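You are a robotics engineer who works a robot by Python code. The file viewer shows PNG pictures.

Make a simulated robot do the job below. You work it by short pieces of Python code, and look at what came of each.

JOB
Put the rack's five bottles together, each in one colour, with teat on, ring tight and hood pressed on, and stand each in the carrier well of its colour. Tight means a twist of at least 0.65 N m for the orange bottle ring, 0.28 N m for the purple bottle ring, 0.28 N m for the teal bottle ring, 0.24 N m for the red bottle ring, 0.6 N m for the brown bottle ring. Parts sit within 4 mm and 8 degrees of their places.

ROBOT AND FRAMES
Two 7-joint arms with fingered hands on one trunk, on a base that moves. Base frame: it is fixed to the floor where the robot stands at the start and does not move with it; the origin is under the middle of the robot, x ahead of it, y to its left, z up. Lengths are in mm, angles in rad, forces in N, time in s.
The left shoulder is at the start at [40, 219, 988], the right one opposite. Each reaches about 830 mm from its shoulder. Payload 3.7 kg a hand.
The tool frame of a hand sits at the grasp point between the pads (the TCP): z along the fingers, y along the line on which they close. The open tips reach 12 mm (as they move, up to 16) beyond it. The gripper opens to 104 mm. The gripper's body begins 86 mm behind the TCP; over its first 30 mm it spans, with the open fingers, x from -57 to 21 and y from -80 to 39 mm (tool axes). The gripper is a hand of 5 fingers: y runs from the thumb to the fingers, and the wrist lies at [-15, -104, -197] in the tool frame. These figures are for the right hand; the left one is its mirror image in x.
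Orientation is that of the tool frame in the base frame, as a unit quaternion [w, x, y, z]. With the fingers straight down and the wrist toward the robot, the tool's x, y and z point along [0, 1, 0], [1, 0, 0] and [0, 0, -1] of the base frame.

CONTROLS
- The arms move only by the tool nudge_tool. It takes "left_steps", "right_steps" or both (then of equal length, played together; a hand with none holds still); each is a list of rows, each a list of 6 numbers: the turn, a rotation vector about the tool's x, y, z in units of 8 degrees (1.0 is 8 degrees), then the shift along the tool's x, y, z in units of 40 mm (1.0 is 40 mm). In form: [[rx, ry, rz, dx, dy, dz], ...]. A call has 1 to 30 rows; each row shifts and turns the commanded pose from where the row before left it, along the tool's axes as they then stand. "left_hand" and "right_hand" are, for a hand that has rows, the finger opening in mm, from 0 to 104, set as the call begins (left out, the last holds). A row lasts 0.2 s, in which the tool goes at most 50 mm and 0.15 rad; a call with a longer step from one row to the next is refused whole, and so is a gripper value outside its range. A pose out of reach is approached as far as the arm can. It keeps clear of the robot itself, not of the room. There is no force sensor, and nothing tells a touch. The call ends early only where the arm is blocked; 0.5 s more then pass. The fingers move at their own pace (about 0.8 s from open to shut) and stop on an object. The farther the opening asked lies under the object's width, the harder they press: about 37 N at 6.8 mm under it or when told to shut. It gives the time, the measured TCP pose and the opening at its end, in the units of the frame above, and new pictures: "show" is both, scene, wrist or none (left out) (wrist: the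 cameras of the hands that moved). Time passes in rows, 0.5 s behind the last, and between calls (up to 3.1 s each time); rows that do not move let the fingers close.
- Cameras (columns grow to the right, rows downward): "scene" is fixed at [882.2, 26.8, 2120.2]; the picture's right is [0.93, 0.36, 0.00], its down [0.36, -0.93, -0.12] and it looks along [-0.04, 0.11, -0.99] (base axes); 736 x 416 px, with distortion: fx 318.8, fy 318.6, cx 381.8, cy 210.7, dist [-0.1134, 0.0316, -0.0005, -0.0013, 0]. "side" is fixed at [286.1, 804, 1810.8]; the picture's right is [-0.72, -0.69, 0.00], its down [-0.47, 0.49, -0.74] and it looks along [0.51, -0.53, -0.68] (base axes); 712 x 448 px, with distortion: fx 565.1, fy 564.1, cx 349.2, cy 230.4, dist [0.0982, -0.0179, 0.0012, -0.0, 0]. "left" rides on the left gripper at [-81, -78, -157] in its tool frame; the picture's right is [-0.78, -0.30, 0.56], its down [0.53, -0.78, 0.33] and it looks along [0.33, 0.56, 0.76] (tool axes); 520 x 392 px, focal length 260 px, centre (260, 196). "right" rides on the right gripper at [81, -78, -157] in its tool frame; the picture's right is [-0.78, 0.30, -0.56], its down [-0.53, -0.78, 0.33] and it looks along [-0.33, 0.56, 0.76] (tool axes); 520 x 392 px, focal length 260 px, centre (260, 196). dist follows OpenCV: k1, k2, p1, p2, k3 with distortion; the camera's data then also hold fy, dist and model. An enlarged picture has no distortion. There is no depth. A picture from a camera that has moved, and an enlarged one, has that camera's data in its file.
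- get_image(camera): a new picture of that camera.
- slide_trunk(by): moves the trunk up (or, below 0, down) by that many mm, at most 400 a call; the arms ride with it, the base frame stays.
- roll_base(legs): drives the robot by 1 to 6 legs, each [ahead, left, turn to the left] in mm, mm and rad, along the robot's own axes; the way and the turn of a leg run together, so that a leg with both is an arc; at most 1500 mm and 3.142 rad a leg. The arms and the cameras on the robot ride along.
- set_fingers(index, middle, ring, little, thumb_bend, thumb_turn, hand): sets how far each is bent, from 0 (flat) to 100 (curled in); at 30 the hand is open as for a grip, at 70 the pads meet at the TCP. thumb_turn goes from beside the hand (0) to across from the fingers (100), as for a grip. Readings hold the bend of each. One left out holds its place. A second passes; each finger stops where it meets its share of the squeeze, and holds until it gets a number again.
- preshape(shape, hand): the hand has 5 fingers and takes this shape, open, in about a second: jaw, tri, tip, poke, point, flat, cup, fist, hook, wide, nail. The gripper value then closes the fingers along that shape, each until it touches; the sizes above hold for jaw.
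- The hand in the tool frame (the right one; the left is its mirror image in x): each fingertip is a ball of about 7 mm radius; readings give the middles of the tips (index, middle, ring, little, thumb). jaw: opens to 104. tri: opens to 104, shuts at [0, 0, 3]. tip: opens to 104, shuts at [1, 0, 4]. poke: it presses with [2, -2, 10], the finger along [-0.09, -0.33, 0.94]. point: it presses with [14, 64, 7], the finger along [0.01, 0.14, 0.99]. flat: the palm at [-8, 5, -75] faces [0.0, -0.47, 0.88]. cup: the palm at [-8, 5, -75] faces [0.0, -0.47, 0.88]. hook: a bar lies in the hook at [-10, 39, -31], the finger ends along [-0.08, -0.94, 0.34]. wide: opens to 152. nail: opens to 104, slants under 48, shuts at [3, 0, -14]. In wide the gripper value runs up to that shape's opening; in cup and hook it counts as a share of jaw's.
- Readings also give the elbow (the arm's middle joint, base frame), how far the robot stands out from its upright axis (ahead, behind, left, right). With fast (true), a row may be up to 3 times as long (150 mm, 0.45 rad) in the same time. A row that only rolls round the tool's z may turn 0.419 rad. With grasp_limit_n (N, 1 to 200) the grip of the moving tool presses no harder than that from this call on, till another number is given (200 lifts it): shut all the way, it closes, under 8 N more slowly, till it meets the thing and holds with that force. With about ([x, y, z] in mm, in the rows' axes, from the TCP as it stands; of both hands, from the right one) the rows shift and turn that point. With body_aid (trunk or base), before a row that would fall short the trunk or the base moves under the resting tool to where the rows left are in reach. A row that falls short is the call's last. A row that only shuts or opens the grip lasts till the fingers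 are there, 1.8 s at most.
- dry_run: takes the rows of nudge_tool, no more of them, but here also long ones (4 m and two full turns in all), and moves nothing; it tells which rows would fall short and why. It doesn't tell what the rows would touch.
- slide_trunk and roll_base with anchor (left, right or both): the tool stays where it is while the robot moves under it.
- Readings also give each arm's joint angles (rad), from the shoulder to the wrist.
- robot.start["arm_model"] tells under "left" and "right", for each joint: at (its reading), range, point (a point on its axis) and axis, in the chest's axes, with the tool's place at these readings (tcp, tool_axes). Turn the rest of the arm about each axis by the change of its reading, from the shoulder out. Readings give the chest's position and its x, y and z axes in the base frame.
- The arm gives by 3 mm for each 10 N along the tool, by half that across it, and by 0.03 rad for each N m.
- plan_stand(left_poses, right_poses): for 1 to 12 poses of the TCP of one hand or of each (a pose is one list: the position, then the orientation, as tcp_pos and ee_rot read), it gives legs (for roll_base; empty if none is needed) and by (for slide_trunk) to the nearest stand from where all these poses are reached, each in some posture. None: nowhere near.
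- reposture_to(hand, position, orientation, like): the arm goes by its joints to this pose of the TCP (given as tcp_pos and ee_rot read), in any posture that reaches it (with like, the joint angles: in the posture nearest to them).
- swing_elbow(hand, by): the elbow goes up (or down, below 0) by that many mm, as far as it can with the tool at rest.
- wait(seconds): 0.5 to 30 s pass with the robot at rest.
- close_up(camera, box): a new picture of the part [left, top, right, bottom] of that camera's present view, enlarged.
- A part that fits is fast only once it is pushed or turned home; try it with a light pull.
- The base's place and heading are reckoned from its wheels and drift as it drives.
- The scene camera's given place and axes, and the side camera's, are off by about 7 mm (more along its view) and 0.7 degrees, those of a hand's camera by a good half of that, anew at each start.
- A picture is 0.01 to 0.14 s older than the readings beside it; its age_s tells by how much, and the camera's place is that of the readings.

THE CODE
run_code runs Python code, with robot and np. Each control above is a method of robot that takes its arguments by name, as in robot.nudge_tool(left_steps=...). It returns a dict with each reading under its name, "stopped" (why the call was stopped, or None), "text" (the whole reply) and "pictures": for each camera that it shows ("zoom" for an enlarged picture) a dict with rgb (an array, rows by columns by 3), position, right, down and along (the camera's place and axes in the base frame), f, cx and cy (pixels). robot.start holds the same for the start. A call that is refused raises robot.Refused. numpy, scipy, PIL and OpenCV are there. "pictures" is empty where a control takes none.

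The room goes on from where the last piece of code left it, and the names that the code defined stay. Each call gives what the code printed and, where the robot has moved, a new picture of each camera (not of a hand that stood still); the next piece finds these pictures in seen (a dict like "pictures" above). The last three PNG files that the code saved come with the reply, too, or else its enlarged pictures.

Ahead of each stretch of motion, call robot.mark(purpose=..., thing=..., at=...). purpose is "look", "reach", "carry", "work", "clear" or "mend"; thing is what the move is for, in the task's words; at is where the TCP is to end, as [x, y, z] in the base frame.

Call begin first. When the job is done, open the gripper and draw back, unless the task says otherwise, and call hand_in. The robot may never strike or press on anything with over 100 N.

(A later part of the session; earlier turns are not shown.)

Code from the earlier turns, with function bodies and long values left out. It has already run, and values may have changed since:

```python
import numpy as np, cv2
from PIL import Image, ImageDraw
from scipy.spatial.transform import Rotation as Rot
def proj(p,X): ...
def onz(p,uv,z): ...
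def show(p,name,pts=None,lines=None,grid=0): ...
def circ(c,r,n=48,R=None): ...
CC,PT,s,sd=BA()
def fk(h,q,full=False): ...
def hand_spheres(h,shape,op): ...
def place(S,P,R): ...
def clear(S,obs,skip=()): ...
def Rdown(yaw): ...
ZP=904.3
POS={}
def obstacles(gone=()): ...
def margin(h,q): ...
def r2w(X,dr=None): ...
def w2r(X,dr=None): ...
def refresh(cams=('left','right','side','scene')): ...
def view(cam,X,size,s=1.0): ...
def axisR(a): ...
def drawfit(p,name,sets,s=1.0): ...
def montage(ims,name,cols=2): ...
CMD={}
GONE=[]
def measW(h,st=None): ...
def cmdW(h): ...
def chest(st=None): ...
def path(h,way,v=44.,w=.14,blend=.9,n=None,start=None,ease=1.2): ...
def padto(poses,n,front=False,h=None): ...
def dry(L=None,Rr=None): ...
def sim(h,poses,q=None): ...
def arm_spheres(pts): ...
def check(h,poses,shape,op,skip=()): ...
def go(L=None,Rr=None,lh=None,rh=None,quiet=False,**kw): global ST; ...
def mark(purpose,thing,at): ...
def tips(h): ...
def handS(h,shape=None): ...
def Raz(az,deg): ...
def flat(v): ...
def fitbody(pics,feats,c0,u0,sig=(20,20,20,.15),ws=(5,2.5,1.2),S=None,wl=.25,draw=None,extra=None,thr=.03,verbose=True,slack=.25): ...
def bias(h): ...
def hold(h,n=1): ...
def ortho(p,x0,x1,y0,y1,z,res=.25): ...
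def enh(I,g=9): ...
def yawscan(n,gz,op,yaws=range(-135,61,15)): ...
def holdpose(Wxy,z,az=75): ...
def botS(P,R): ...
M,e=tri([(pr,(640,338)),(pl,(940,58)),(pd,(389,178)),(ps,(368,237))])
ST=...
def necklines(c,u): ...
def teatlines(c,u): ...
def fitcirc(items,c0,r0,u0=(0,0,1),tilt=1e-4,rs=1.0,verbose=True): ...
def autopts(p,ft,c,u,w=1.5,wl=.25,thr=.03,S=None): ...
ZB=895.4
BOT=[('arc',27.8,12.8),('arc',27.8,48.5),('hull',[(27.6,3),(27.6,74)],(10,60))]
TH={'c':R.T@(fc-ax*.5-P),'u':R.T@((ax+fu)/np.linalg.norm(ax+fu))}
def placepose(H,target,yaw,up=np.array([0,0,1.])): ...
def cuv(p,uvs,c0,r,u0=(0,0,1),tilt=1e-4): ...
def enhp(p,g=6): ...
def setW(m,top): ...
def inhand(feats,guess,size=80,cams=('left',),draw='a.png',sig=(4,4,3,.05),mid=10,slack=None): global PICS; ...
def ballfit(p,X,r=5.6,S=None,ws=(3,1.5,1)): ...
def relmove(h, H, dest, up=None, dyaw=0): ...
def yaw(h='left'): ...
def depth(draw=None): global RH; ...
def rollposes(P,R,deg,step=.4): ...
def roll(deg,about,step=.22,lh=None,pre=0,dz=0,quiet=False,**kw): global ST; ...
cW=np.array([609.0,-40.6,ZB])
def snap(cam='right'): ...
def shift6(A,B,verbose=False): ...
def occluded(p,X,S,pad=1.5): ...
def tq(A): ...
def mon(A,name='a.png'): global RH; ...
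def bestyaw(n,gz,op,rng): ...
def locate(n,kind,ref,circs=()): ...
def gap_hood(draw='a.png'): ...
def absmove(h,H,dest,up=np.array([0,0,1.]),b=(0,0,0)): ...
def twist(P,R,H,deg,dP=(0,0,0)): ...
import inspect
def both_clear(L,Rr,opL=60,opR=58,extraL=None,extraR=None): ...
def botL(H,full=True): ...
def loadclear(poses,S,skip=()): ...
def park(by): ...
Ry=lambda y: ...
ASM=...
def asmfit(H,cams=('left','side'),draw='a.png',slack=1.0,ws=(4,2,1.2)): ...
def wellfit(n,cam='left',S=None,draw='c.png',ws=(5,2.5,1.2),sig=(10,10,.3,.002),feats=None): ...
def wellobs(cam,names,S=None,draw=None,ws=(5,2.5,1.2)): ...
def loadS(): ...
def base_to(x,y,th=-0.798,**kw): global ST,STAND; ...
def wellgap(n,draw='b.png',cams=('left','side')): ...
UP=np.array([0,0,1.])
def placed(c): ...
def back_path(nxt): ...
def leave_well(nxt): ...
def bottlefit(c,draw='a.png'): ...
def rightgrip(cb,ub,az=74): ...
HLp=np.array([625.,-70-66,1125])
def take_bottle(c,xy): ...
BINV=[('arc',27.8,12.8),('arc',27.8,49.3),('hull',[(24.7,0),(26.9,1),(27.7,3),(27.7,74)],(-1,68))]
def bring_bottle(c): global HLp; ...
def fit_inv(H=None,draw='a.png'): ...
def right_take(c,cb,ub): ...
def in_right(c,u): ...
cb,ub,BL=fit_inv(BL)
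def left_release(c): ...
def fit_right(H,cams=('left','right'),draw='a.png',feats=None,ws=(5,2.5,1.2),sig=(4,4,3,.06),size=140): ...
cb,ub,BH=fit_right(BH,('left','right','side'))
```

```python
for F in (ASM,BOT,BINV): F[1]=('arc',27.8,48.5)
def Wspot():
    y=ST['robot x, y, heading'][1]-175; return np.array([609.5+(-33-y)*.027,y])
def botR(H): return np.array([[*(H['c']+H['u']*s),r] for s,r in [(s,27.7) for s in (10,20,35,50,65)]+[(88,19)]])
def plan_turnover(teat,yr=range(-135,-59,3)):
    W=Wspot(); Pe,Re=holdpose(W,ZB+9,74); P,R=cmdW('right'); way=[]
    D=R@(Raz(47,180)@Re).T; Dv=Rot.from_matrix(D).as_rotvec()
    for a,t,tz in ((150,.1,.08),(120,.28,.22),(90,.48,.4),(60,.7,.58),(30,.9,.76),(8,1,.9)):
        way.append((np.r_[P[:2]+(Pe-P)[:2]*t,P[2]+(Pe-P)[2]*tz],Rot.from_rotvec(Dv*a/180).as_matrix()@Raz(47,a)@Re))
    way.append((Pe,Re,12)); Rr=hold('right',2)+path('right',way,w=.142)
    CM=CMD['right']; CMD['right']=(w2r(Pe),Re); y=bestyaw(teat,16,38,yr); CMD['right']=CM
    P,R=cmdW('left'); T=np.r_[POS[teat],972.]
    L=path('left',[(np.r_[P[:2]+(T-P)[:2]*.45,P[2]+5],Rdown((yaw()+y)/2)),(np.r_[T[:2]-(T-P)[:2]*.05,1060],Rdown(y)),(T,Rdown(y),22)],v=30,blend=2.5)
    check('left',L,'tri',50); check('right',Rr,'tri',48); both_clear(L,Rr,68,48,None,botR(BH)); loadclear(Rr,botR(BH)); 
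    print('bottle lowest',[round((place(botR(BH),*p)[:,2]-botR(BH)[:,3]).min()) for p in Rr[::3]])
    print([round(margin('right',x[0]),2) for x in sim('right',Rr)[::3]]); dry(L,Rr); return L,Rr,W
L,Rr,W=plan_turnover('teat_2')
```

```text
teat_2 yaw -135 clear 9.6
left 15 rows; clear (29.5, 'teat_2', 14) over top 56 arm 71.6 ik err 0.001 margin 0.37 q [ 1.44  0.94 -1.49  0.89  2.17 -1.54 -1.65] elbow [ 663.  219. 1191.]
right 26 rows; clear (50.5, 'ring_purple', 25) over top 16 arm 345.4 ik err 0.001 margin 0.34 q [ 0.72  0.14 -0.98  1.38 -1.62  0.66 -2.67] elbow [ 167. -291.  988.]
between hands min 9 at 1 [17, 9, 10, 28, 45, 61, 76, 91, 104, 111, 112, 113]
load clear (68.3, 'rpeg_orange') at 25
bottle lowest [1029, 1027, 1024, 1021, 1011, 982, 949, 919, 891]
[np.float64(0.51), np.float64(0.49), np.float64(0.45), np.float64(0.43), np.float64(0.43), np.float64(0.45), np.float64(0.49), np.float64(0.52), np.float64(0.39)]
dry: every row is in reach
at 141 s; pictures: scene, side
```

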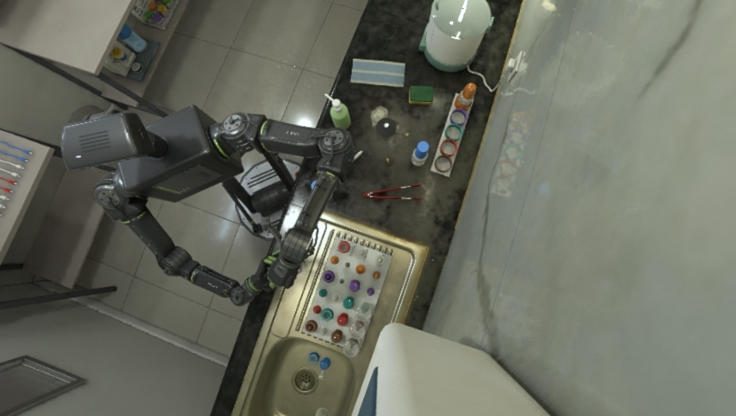

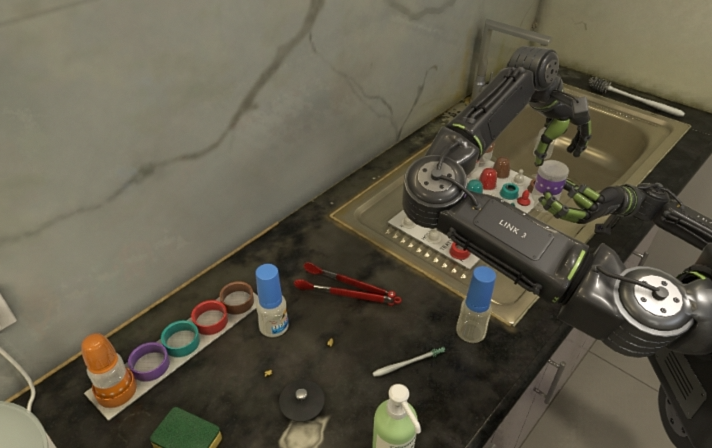

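```python
yawscan('teat_2',16,38,range(-135,31,10)); yawscan('teat_1',16,38,range(-135,31,10)); yawscan('teat_4',16,38,range(-135,31,10)); yawscan('teat_5',16,38,range(-135,31,10))
print(TH)
o=obstacles(GONE+['teat_2'])
for y in (-120,-105,-90,-75): print(y,clear(place(hand_spheres('left','tri',38),np.r_[POS['teat_2'],ZP+16],Rdown(y)),o))
```

```text
teat_2 [(-135, 10), (-125, 6), (-115, 5), (-105, 7), (-95, 0), (-85, -3), (-75, -2), (-65, 5), (-55, 4), (-45, 6), (-35, 11), (-25, 13), (-15, 9), (-5, 7), (5, 6), (15, 8), (25, 11)]
teat_1 [(-135, -4), (-125, 3), (-115, 4), (-105, 0), (-95, -6), (-85, -4), (-75, 3), (-65, 2), (-55, 5), (-45, 10), (-35, 14), (-25, 18), (-15, 20), (-5, 18), (5, 18), (15, 20), (25, 24)]
teat_4 [(-135, 5), (-125, 4), (-115, 1), (-105, 1), (-95, 4), (-85, 2), (-75, 0), (-65, -4), (-55, -8), (-45, -8), (-35, -9), (-25, -14), (-15, -14), (-5, -14), (5, -14), (15, -12), (25, -12)]
teat_5 [(-135, -3), (-125, 3), (-115, 8), (-105, 5), (-95, 2), (-85, 0), (-75, 0), (-65, -4), (-55, -8), (-45, -8), (-35, -9), (-25, -14), (-15, -14), (-5, -14), (5, -13), (15, -12), (25, -12)]
{'c': array([ 3.441, -0.278, 15.693]), 'u': array([-0.046, -0.004, -0.999])}
-120 (5.4, 'hpeg_orange')
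-105 (6.8, 'hpeg_orange')
-90 (-2.0, 'hpeg_orange')
-75 (-1.6, 'hpeg_orange')
at 141 s; pictures: none, as the robot has not moved
```

```python
L,Rr,W=plan_turnover('teat_2',[-105])
mark('carry','purple bottle',Rr[-1][0]); go(L,Rr,lh=38)
print(tips('right')[[0,1,4]].tolist())
cb,ub,BH=fit_right(BH,('left','right','side'),feats=BOT)
```

```text
teat_2 yaw -105 clear 6.8
left 15 rows; clear (23.7, 'hpeg_orange', 14) over top 56 arm 106.7 ik err 0.000 margin 0.64 q [ 1.45  1.15 -1.55  1.25  2.12 -1.12 -1.1 ] elbow [ 650.  285. 1199.]
right 26 rows; clear (50.5, 'ring_purple', 25) over top 16 arm 345.4 ik err 0.001 margin 0.34 q [ 0.72  0.14 -0.98  1.38 -1.62  0.66 -2.67] elbow [ 167. -291.  988.]
between hands min 9 at 1 [17, 9, 13, 33, 52, 70, 85, 99, 111, 121, 125, 127]
load clear (68.3, 'rpeg_orange') at 25
bottle lowest [1029, 1027, 1024, 1021, 1011, 982, 949, 919, 891]
[np.float64(0.51), np.float64(0.49), np.float64(0.45), np.float64(0.43), np.float64(0.43), np.float64(0.45), np.float64(0.49), np.float64(0.52), np.float64(0.39)]
dry: every row is in reach
t 146.1 stopped None chest z 1219.6
  left [807.4 -26.4 970.3] err [ 0.1 -0.3 -1.7] rot err mrad [ 4. -1.  1.] grip 35.7 q [ 1.43  1.16 -1.53  1.26  2.11 -1.13 -1.1 ] elbow [ 644.  281. 1200.]
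  right [ 610.5 -114.2  954. ] err [ 0.3  0.2 -1.5] rot err mrad [-0.  1. -4.] grip 48.4 q [ 0.73  0.15 -1.    1.4  -1.62  0.64 -2.65] elbow [ 160. -294.  987.]
[[7.8, 32.5, 3.4], [-9.5, 32.2, 3.9], [0.4, -32.2, 3.3]]
fit [ 610.8 -108.7  903. ] axis [0.024, -0.029, 0.999] sd [0.5 0.5 0.6] [0.3 0.4] feat(pic,j,n,good,bias) [(0, 0, 29, 29, 0.03), (0, 1, 27, 22, -0.08), (0, 2, 20, 16, 0.08), (1, 1, 21, 20, 0.0), (1, 2, 16, 12, -0.02), (2, 1, 14, 8, -0.26), (2, 2, 13, 10, -0.19)]
in right: base [-46.2   0.2  22.4] u [ 0.933  0.003 -0.36 ] axis nearest TCP [1.5 0.3 4. ] grip height 51.2
at 146 s; pictures: scene, right, left, side, a.png
```

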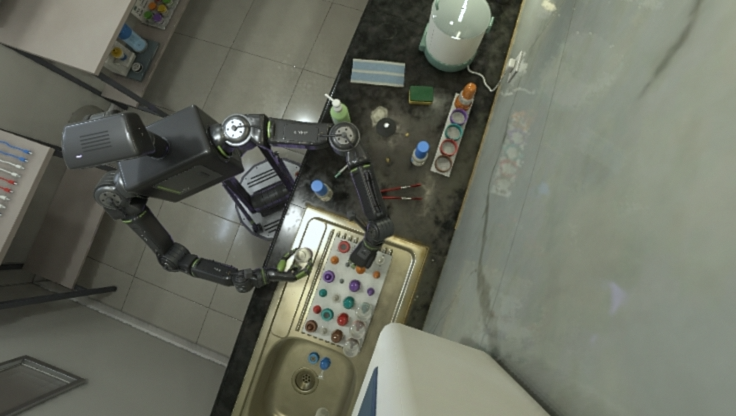

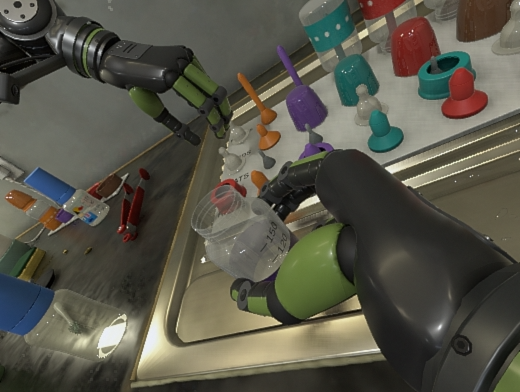

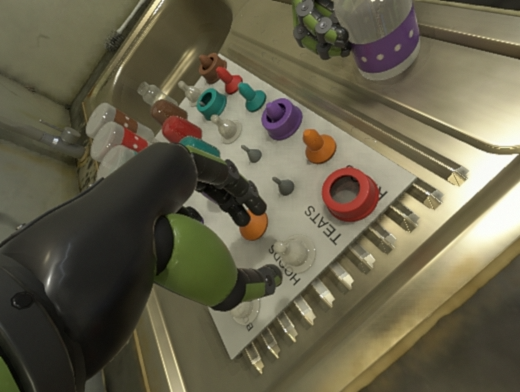

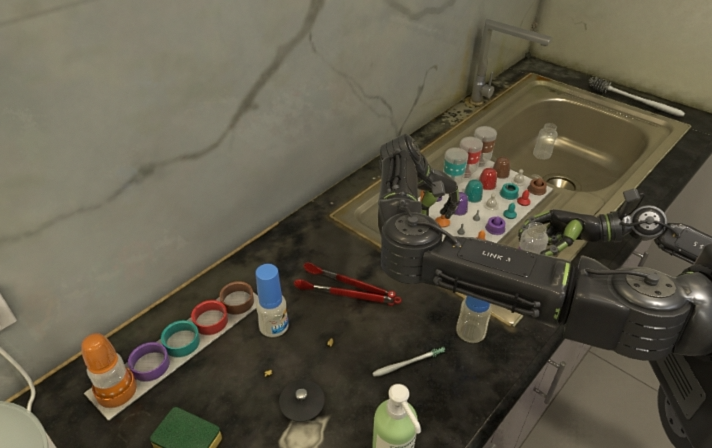

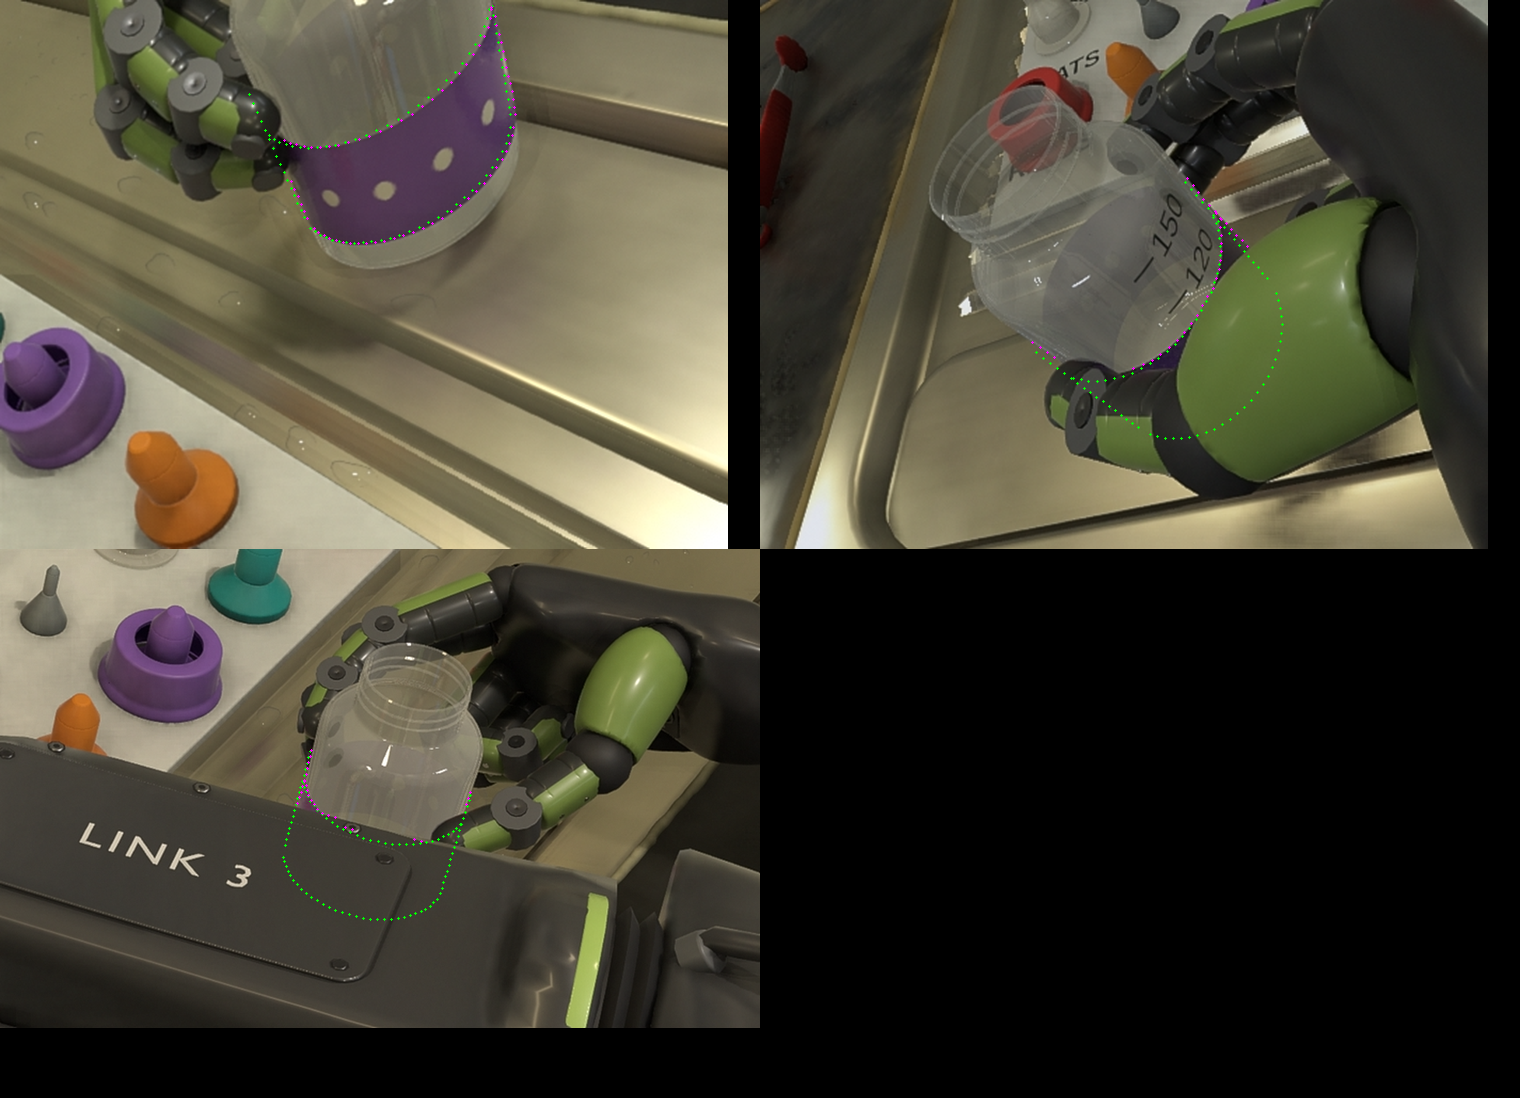

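```python
HB=101.2
BOTM=BOT+[('circ',17.6,HB)]
def fit_stand(H,cams=('left','right','side'),draw='a.png'):
    refresh(cams); P,R=measW('right'); c=P+R@H['c']; u=R@H['u']; S=np.vstack([handS('left'),handS('right'),arm_spheres(r2w(fk('left',np.array(ST['left_joint angles']),True)[2]@chest()[1].T+chest()[0]))])
    pics=[view(cam,c+u*58,135,1.4) for cam in cams]
    c,u=fitbody(pics,BOTM,c,u,sig=(3,3,2,.03),S=S,draw=draw,ws=(2.5,1.5,1),slack=.7,wl=.5,thr=.02); return c,u,in_right(c,u)
cb,ub,BH2=fit_stand(BH)
def teatloc(n,draw='b.png'):
    k='T'+n[-1]; refresh(['left']); X=PT[k]; p=view('left',X-[0,0,15],70,1.4); S=np.vstack([handS('left'),handS('right')])
    b=ballfit(p,X,S=S); Xb=onz(p,b[0],X[2]) if b else X*np.nan
    c,u=fitbody([p],[('circ',17.9,1.2)],np.r_[X[:2],ZP],[0,0,1],sig=(3,3,.2,.002),S=np.vstack([S,[[*X[:2],ZP+z,r] for z,r in ((8,12),(16,11),(26,6),(33,6))]]),ws=(2.5,1.5,1),wl=1.,thr=.012,verbose=False)
    print(n,'ball',(Xb-X).round(1),b and b[1:3],'flange',(c-np.r_[X[:2],ZP]).round(1))
    drawfit(p,draw,[(proj(p,circ(c+[0,0,1.2],17.9)),(0,255,0))]+([(b[3],(255,0,255))] if b else [])); return Xb[:2],c[:2]
tb,tf=teatloc('teat_2')
```

```text
fit [ 610.5 -108.6  903.3] axis [0.029, -0.03, 0.999] sd [0.5 0.5 0.4] [0.2 0.3] feat(pic,j,n,good,bias) [(0, 0, 29, 29, 0.04), (0, 1, 27, 20, -0.07), (0, 2, 20, 17, 0.05), (1, 1, 21, 20, 0.09), (1, 2, 16, 14, -0.07), (1, 3, 46, 36, 0.01), (2, 3, 48, 40, 0.07)]
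in right: base [-45.9  -0.1  22.4] u [ 0.933  0.008 -0.36 ] axis nearest TCP [1.6 0.3 4.1] grip height 50.8
teat_2 ball [-1.8  0.3  0. ] (30, 40) flange [-1.5 -0.5 -0. ]
at 146 s; pictures: a.png, b.png
```

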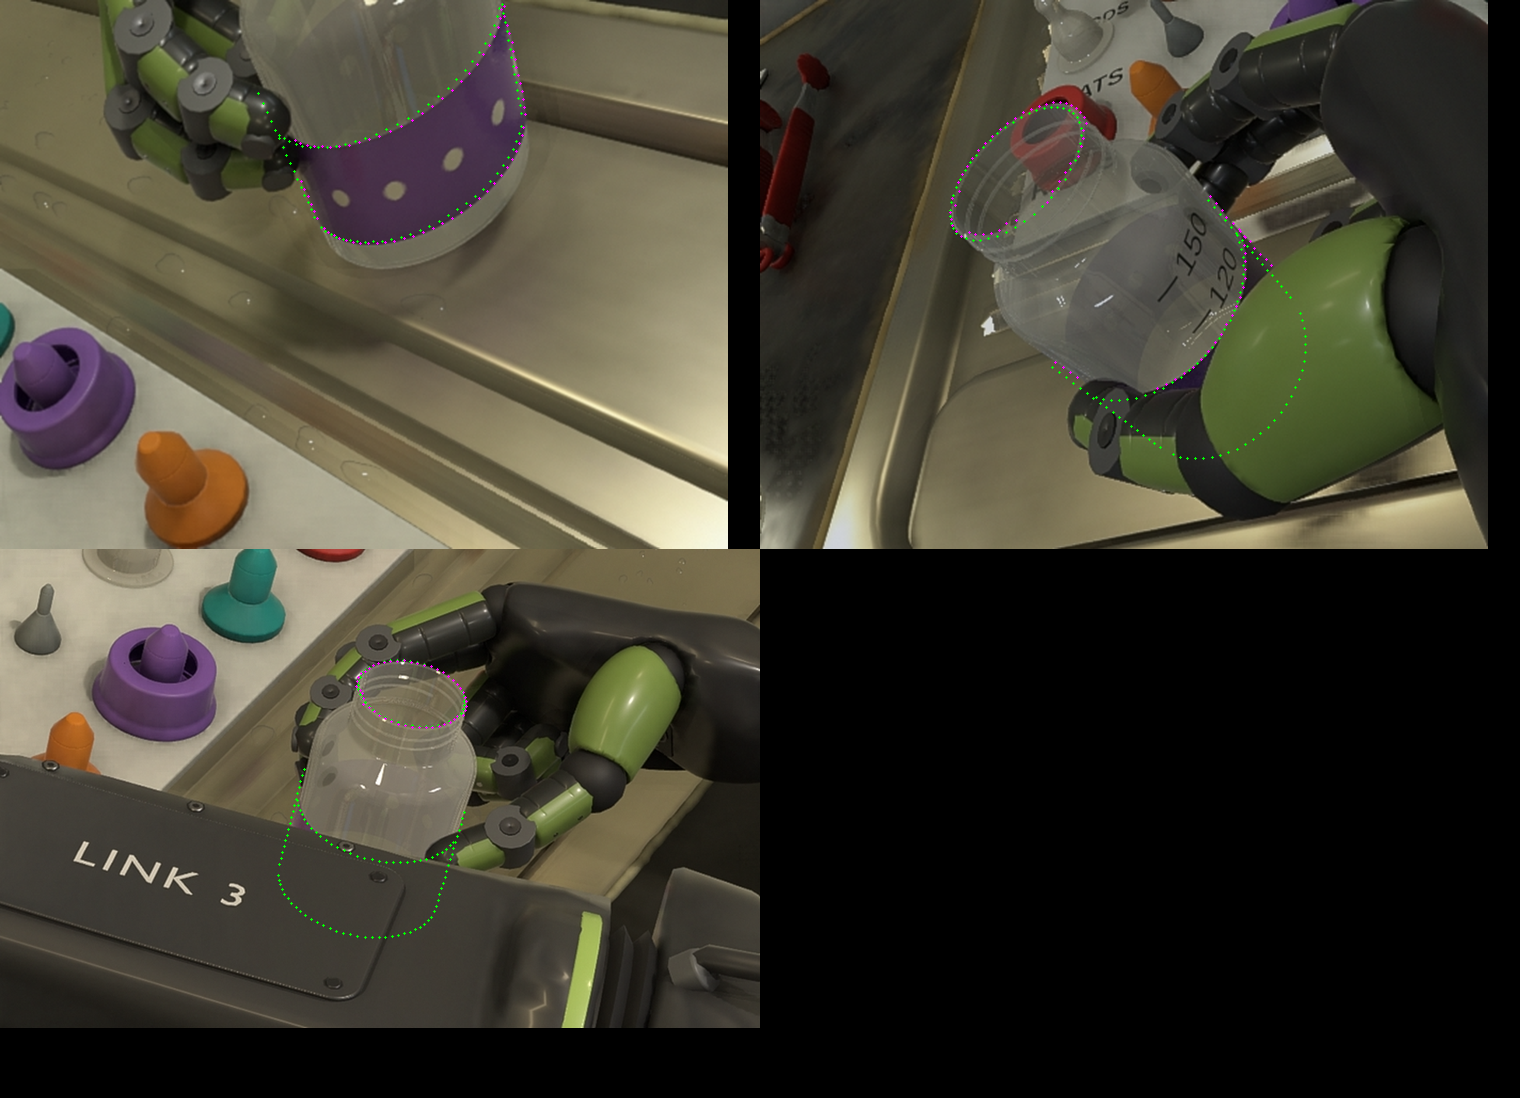

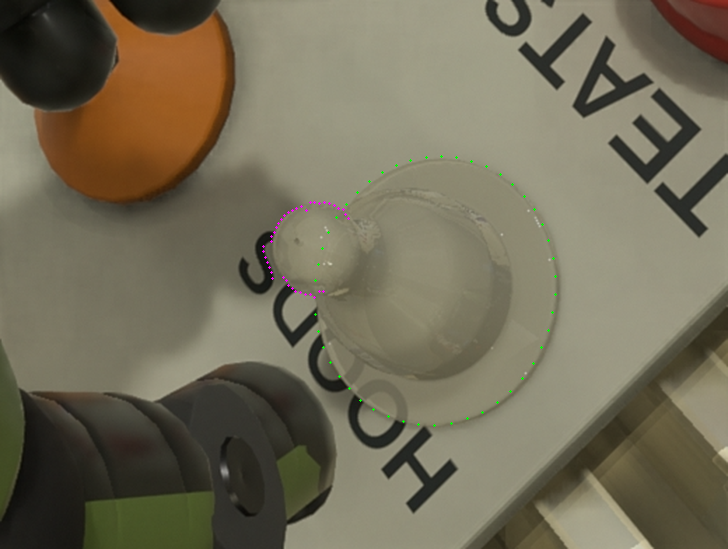

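```python
BH=BH2
def stand_and_teat(c,teat,txy,W):
    P,R=measW('right'); cb=P+R@BH['c']
    Pr,Rr_=relmove('right',BH,np.r_[W,ZB-1.0],UP); Rr=path('right',[(Pr,Rr_,3.5)],w=.02)
    p,r=cmdW('left'); G=np.r_[txy,ZP+16]-bias('left')*.7
    L=path('left',[(G+[0,0,28],r,18),(G,r,12)]); check('left',L,'tri',38,skip=[teat]); check('right',Rr,'tri',48)
    mark('reach','teat',G); go(L,Rr)
    go(hold('left',1),lh=0,grasp_limit_n=6,quiet=True); print(ST['t'],ST['left_grip_width'],tips('left')[[0,1,4]].tolist()); GONE.append(teat)
stand_and_teat('purple','teat_2',(tb+tf)/2,np.array([611.5,-109.5]))
cb,ub,BH2=fit_stand(BH,('right','side'))
refresh(['left']); P,R=measW('left'); show(view('left',P,80,1.4),'b.png',lines=teatlines(np.r_[(tb+tf)/2,ZP],UP))
```

```text
left 5 rows; clear (7.5, 'hpeg_orange', 4) over top 4 arm 92.6 ik err 0.001 margin 0.72 q [ 1.33  1.13 -1.54  1.22  2.14 -1.03 -1.18] elbow [ 651.  280. 1182.]
right 4 rows; clear (48.2, 'ring_purple', 3) over top 10 arm 343.9 ik err 0.000 margin 0.27 q [ 0.71  0.14 -1.    1.38 -1.61  0.62 -2.73] elbow [ 164. -290.  987.]
t 147.5 stopped None chest z 1220.0
  left [807.  -26.  920.2] err [ 1.4  0.  -0.5] rot err mrad [ 4. -1.  1.] grip 35.7 q [ 1.35  1.13 -1.58  1.22  2.16 -1.03 -1.19] elbow [ 645.  276. 1185.]
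  right [ 610.  -114.2  948. ] err [ 0.3 -0.4  1.2] rot err mrad [ 3.  1. -4.] grip 48.3 q [ 0.71  0.15 -1.    1.39 -1.62  0.62 -2.7 ] elbow [ 159. -289.  986.]
149.0 15.1 [[-9.1, 15.9, 3.9], [7.8, 15.7, 4.7], [0.0, -14.9, 2.6]]
fit [ 610.9 -110.   896.2] axis [0.013, -0.006, 1.0] sd [0.7 0.7 0.5] [0.3 0.3] feat(pic,j,n,good,bias) [(0, 1, 21, 20, 0.0), (0, 2, 15, 11, -0.16), (0, 3, 46, 37, -0.03), (1, 3, 48, 40, 0.03)]
in right: base [-46.9  -0.7  22.5] u [ 0.933  0.022 -0.36 ] axis nearest TCP [1.5 0.5 3.9] grip height 51.8
at 149 s; pictures: scene, right, left, side, a.png, b.png
```

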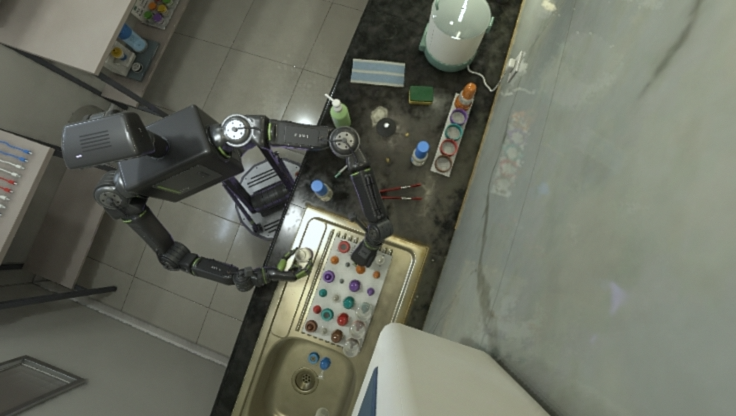

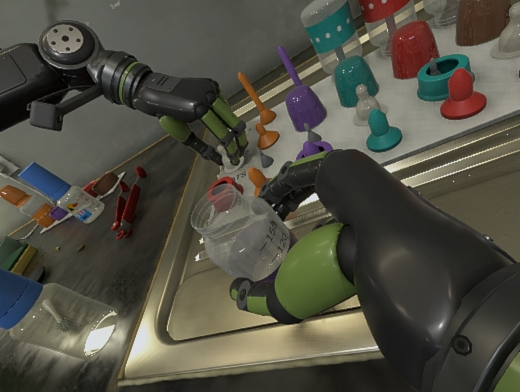

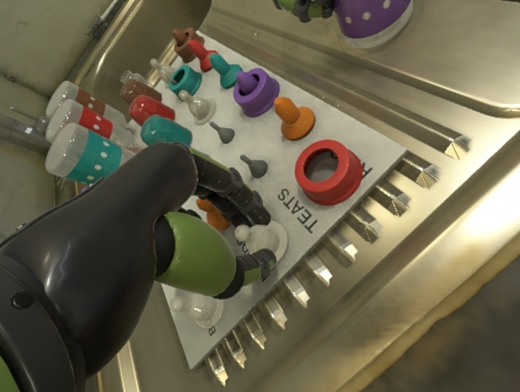

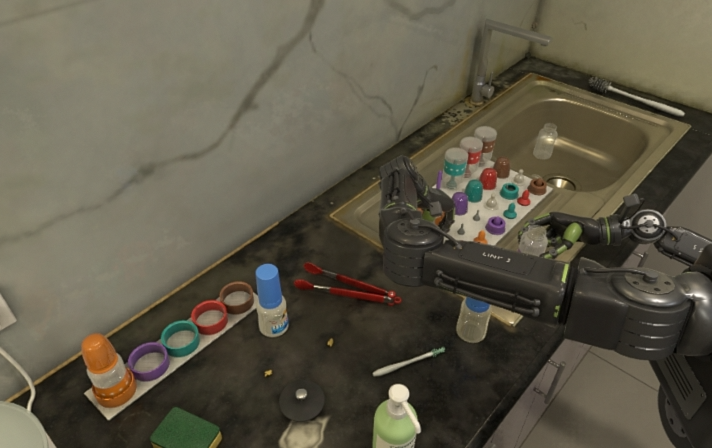

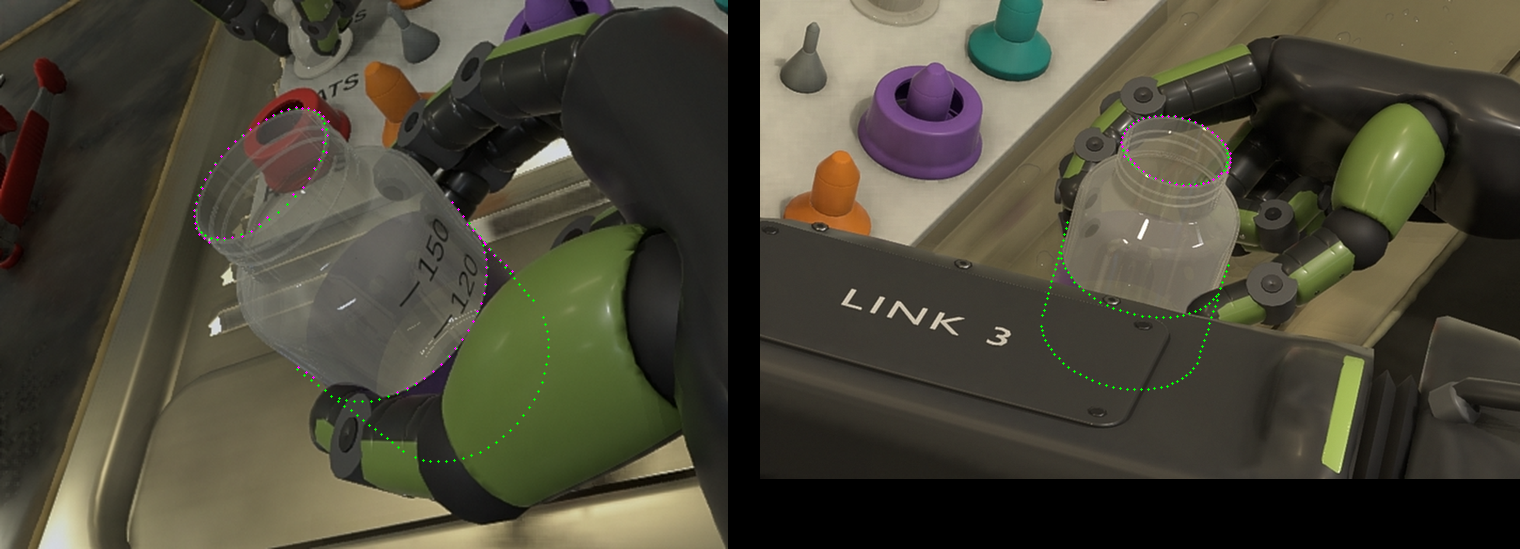

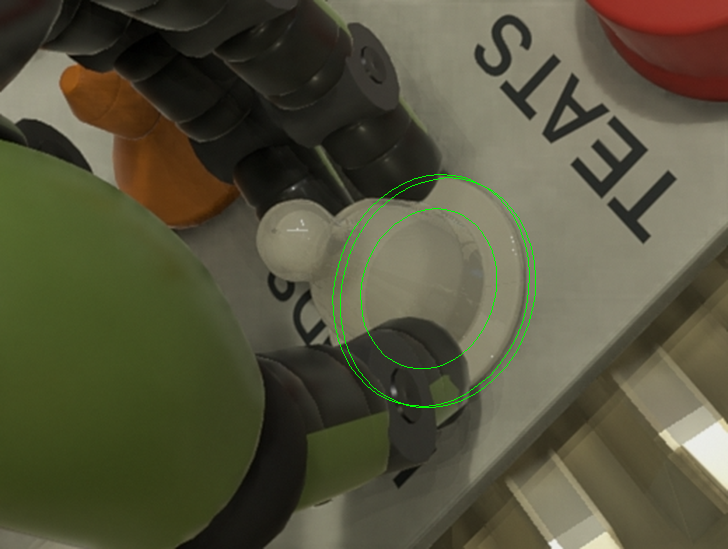

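```python
BH=BH2
def bring_teat(cb,ub,yw=-98):
    global cW,M,TH
    cW=np.r_[cb[:2],ZB]; M=cb+ub*HB; setW(M,0)
    TH={'c':np.array([0.5,0,16.]),'u':np.array([0,0,-1.])}
    P,R=cmdW('left'); Pe,Re=placepose(TH,M+[0,0,11],yw); d=flat(Pe-P); D=np.linalg.norm((Pe-P)[:2])
    L=path('left',[(P+[0,0,12],R,10),(P+[0,0,48],R,25),(np.r_[(P+d*D*.35)[:2],1030],Rdown((yaw()*2+yw)/3)),(np.r_[(Pe-d*25)[:2],1040],Re),(Pe,Re,16)],v=36,blend=1.6)
    check('left',L[2:],'tri',22); both_clear(L,None,22,48); loadclear(L[3:],np.array([[0,0,0,18.]]))
    mark('carry','teat',Pe); go(L)
def teatgap(draw='a.png',cams=('left','right')):
    """teat (flange centre, axis) and mouth, both from the two hand cameras"""
    global TH
    refresh(cams); P,R=measW('left'); c=P+R@TH['c']; u=R@TH['u']; S=np.vstack([handS('left'),handS('right')])
    pics=[view(cam,c+u*5,75,1.4) for cam in cams]; bs=[ballfit(p,c+u*33,S=S,ws=(4,2,1.2)) for p in pics]
    print('ball n',[b and b[1:3] for b in bs]); good=[(p,b[0]) for p,b in zip(pics,bs) if b and b[1]>=12]
    def extra(c,R): 
        return np.concatenate([(proj(p,c+R[:,2]*33)[0]-uv)*((c-p['position'])@p['along'])/p['f']/.35 for p,uv in good]) if good else []
    St=np.vstack([S,[[*(c+u*z),r] for z,r in ((9,11),(16,10),(26,6),(33,6))]])
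    ct,ut=fitbody(pics,[('hull',[(17.9,0),(17.9,2)])],c,u,sig=(3,3,2,.08),S=St,ws=(3,1.5,1),wl=1.,thr=.012,extra=extra,slack=.6)
    Sm=np.vstack([S,[[*(ct+ut*z),r] for z,r in ((9,11),(16,10))],[[*(ct+[13*np.cos(a),13*np.sin(a),1]),4] for a in np.arange(0,6.28,.3)]])
    cm,_=fitbody(pics,[('circ',17.6,0)],M,[0,0,1],sig=(2,2,.7,.005),S=Sm,ws=(2,1.2,.8),wl=1.,thr=.012,slack=.6)
    TH={'c':R.T@(ct-P),'u':R.T@ut}; print('teat - mouth',(ct-cm).round(1),'in hand',TH['c'].round(1),TH['u'].round(3))
    montage([drawfit(p,None,[(proj(p,circ(ct+ut,17.9,60,axisR(ut))),(0,255,0)),(proj(p,circ(cm,17.6,60)),(0,255,255))]+([(b[3],(255,0,255))] if b else [])) for p,b in zip(pics,bs)],draw)
    montage([Image.fromarray(p['rgb']) for p in pics],'b.png')
    return ct,ut,cm
bring_teat(cb,ub); ct,ut,cm=teatgap()
```

```text
left 10 rows; clear (15.6, 'work', 9) over top 40 arm 104.4 ik err 0.000 margin 0.48 q [ 1.64  1.15 -1.65  2.04  1.62 -0.9  -0.05] elbow [ 651.  284. 1227.]
between hands min 42 at 11 [138, 139, 142, 134, 116, 102, 82, 65, 59, 51, 44, 42]
load clear (46.6, 'hpeg_orange') at 0
t 151.8 stopped None chest z 1218.7
  left [ 612.9 -110.8 1026.3] err [ 1.2 -0.2  1.9] rot err mrad [ 2.  4. -1.] grip 16.4 q [ 1.63  1.16 -1.63  2.04  1.62 -0.92 -0.05] elbow [ 647.  281. 1228.]
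ball n [(36, 37), (17, 31)]
fit [ 612.3 -113.1 1009.4] axis [-0.049, 0.031, 0.998] sd [0.4 0.4 0.2] [0.6 0.8] feat(pic,j,n,good,bias) [(0, 0, 45, 45, 0.01), (1, 0, 72, 54, -0.06)]
fit [ 611.8 -111.   997.7] axis [-0.0, 0.0, 1.0] sd [0.5 0.5 0.5] [0.3 0.3] feat(pic,j,n,good,bias) [(0, 0, 21, 20, -0.07), (1, 0, 30, 25, 0.04)]
teat - mouth [ 0.5 -2.1 11.7] in hand [-0.2  2.4 16.9] [-0.057 -0.026 -0.998]
at 152 s; pictures: scene, left, side, a.png, b.png
```

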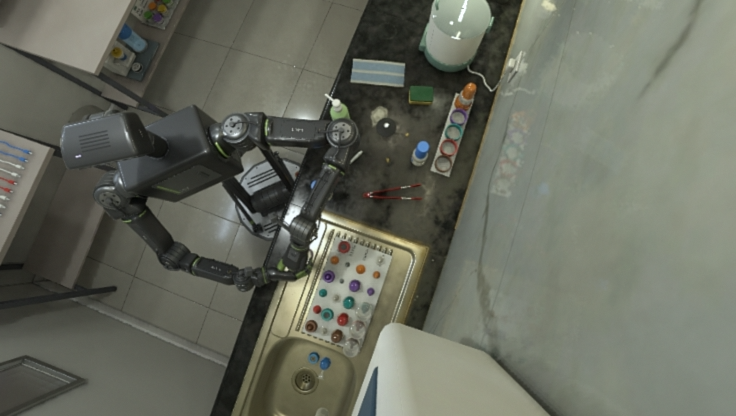

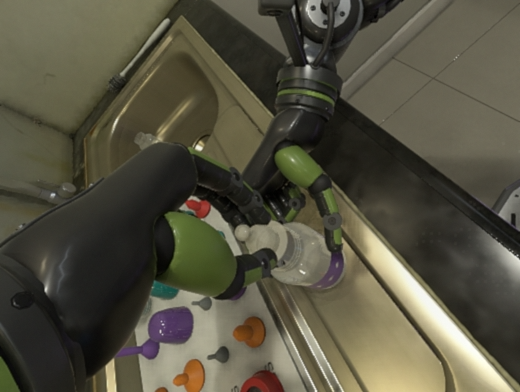

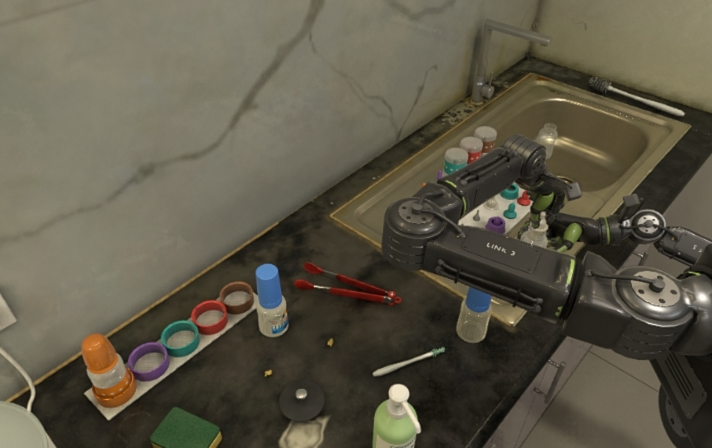

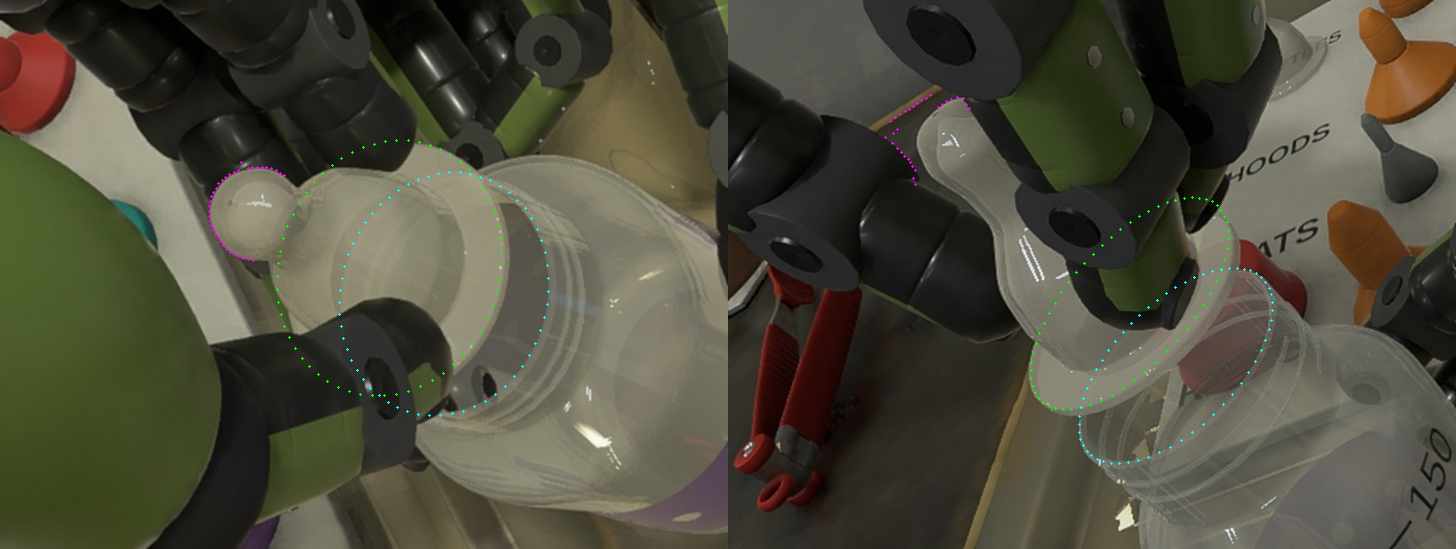

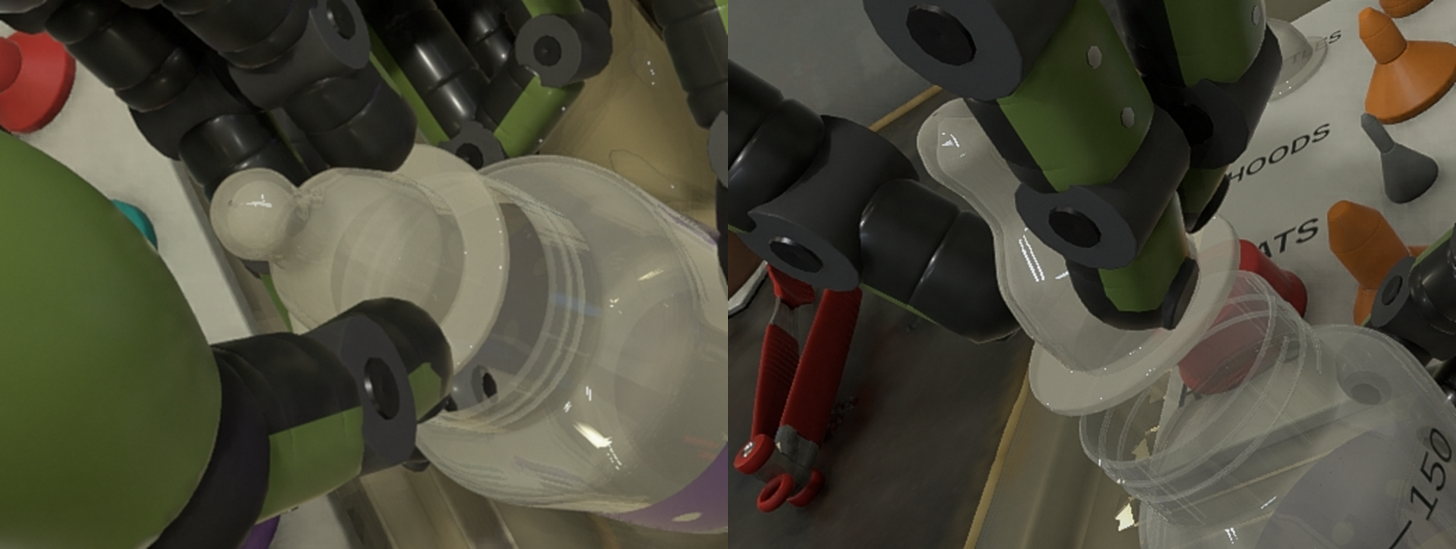

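```python
src=inspect.getsource(teatgap).replace("b[1]>=12","b[1]>=24"); exec(src)
TH['u']=np.array([0,0,-1.]); ct,ut,cm=teatgap()
```

```text
ball n [(36, 37), (25, 25)]
fit [ 612.1 -113.  1007.6] axis [-0.009, -0.013, 1.0] sd [0.4 0.3 0.2] [0.5 0.7] feat(pic,j,n,good,bias) [(0, 0, 48, 47, 0.0), (1, 0, 77, 66, -0.04)]
fit [ 611.8 -111.   997.7] axis [-0.0, 0.0, 1.0] sd [0.5 0.5 0.5] [0.3 0.3] feat(pic,j,n,good,bias) [(0, 0, 21, 20, -0.04), (1, 0, 28, 23, 0.05)]
teat - mouth [ 0.3 -2.   9.9] in hand [-0.3  2.4 18.7] [-0.011  0.013 -1.   ]
at 152 s; pictures: a.png, b.png
```

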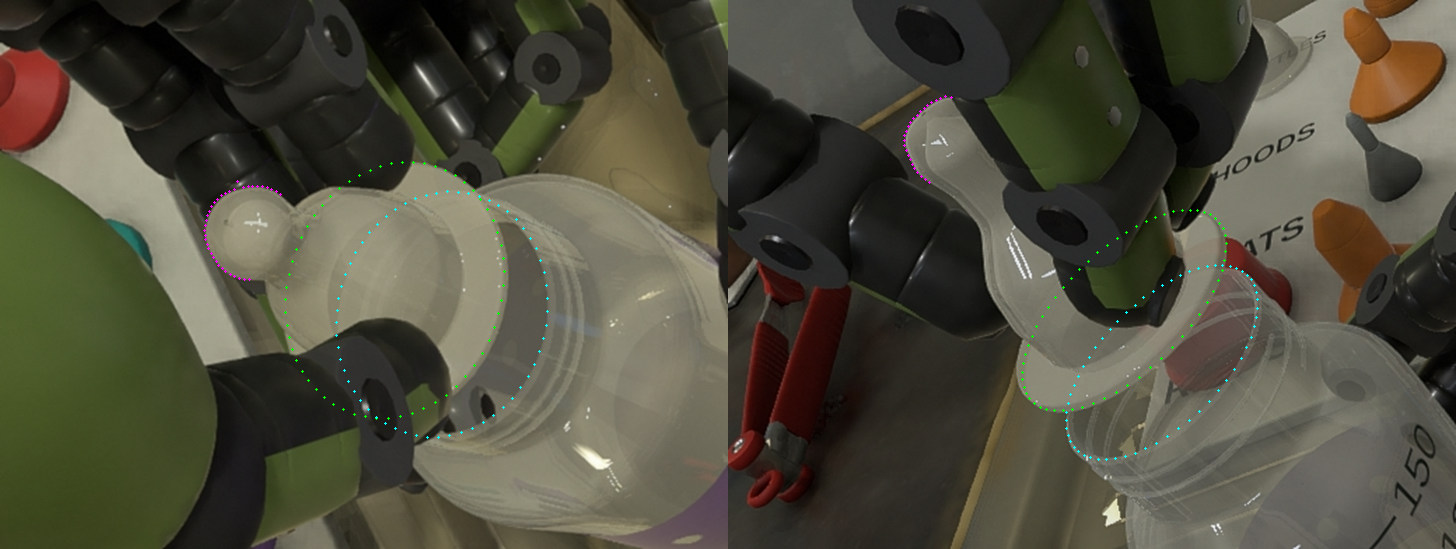

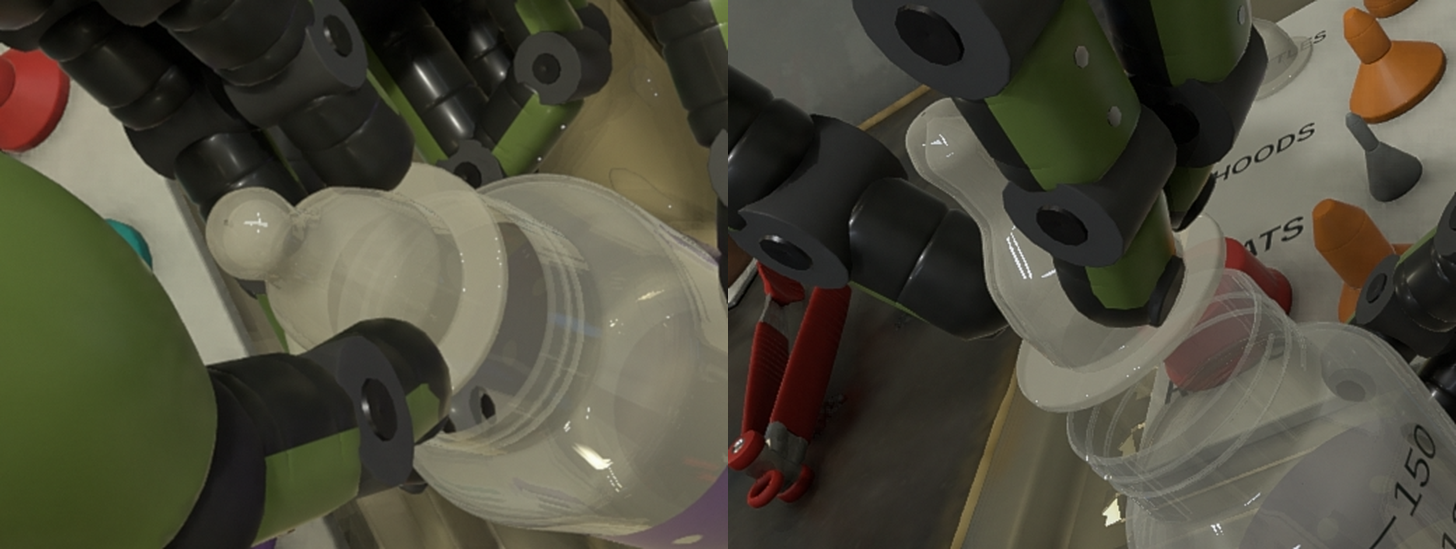

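```python
def set_teat(ct,cm):
    P1,R1=relmove('left',TH,cm+[0,0,4],UP); P2,R2=relmove('left',TH,cm-[0,0,1.5],UP)
    mark('carry','teat',P2); go(path('left',[(P1,R1,5),(P2,R2,3)],w=.03))
set_teat(ct,cm); M=cm.copy(); ct,ut,cm=teatgap()
```

```text
t 153.1 stopped None chest z 1218.7
  left [ 612.9 -109.1 1014.3] err [ 1.2 -0.7  1.3] rot err mrad [ 2.  2. -1.] grip 15.5 q [ 1.6   1.17 -1.64  2.04  1.61 -0.88 -0.06] elbow [ 644.  289. 1221.]
ball n [(37, 37), (23, 26)]
fit [ 611.5 -111.8  997.1] axis [0.008, 0.003, 1.0] sd [0.4 0.4 0.5] [0.5 0.7] feat(pic,j,n,good,bias) [(0, 0, 48, 37, -0.02), (1, 0, 75, 70, 0.02)]
Traceback (most recent call last):
  File "code112", line 4, in <module>
    set_teat(ct,cm); M=cm.copy(); ct,ut,cm=teatgap()
                                           ~~~~~~~^^
ValueError: need at least one array to concatenate
at 153 s; pictures: scene, left, side, 623_zoom.png, 624_zoom.png
```

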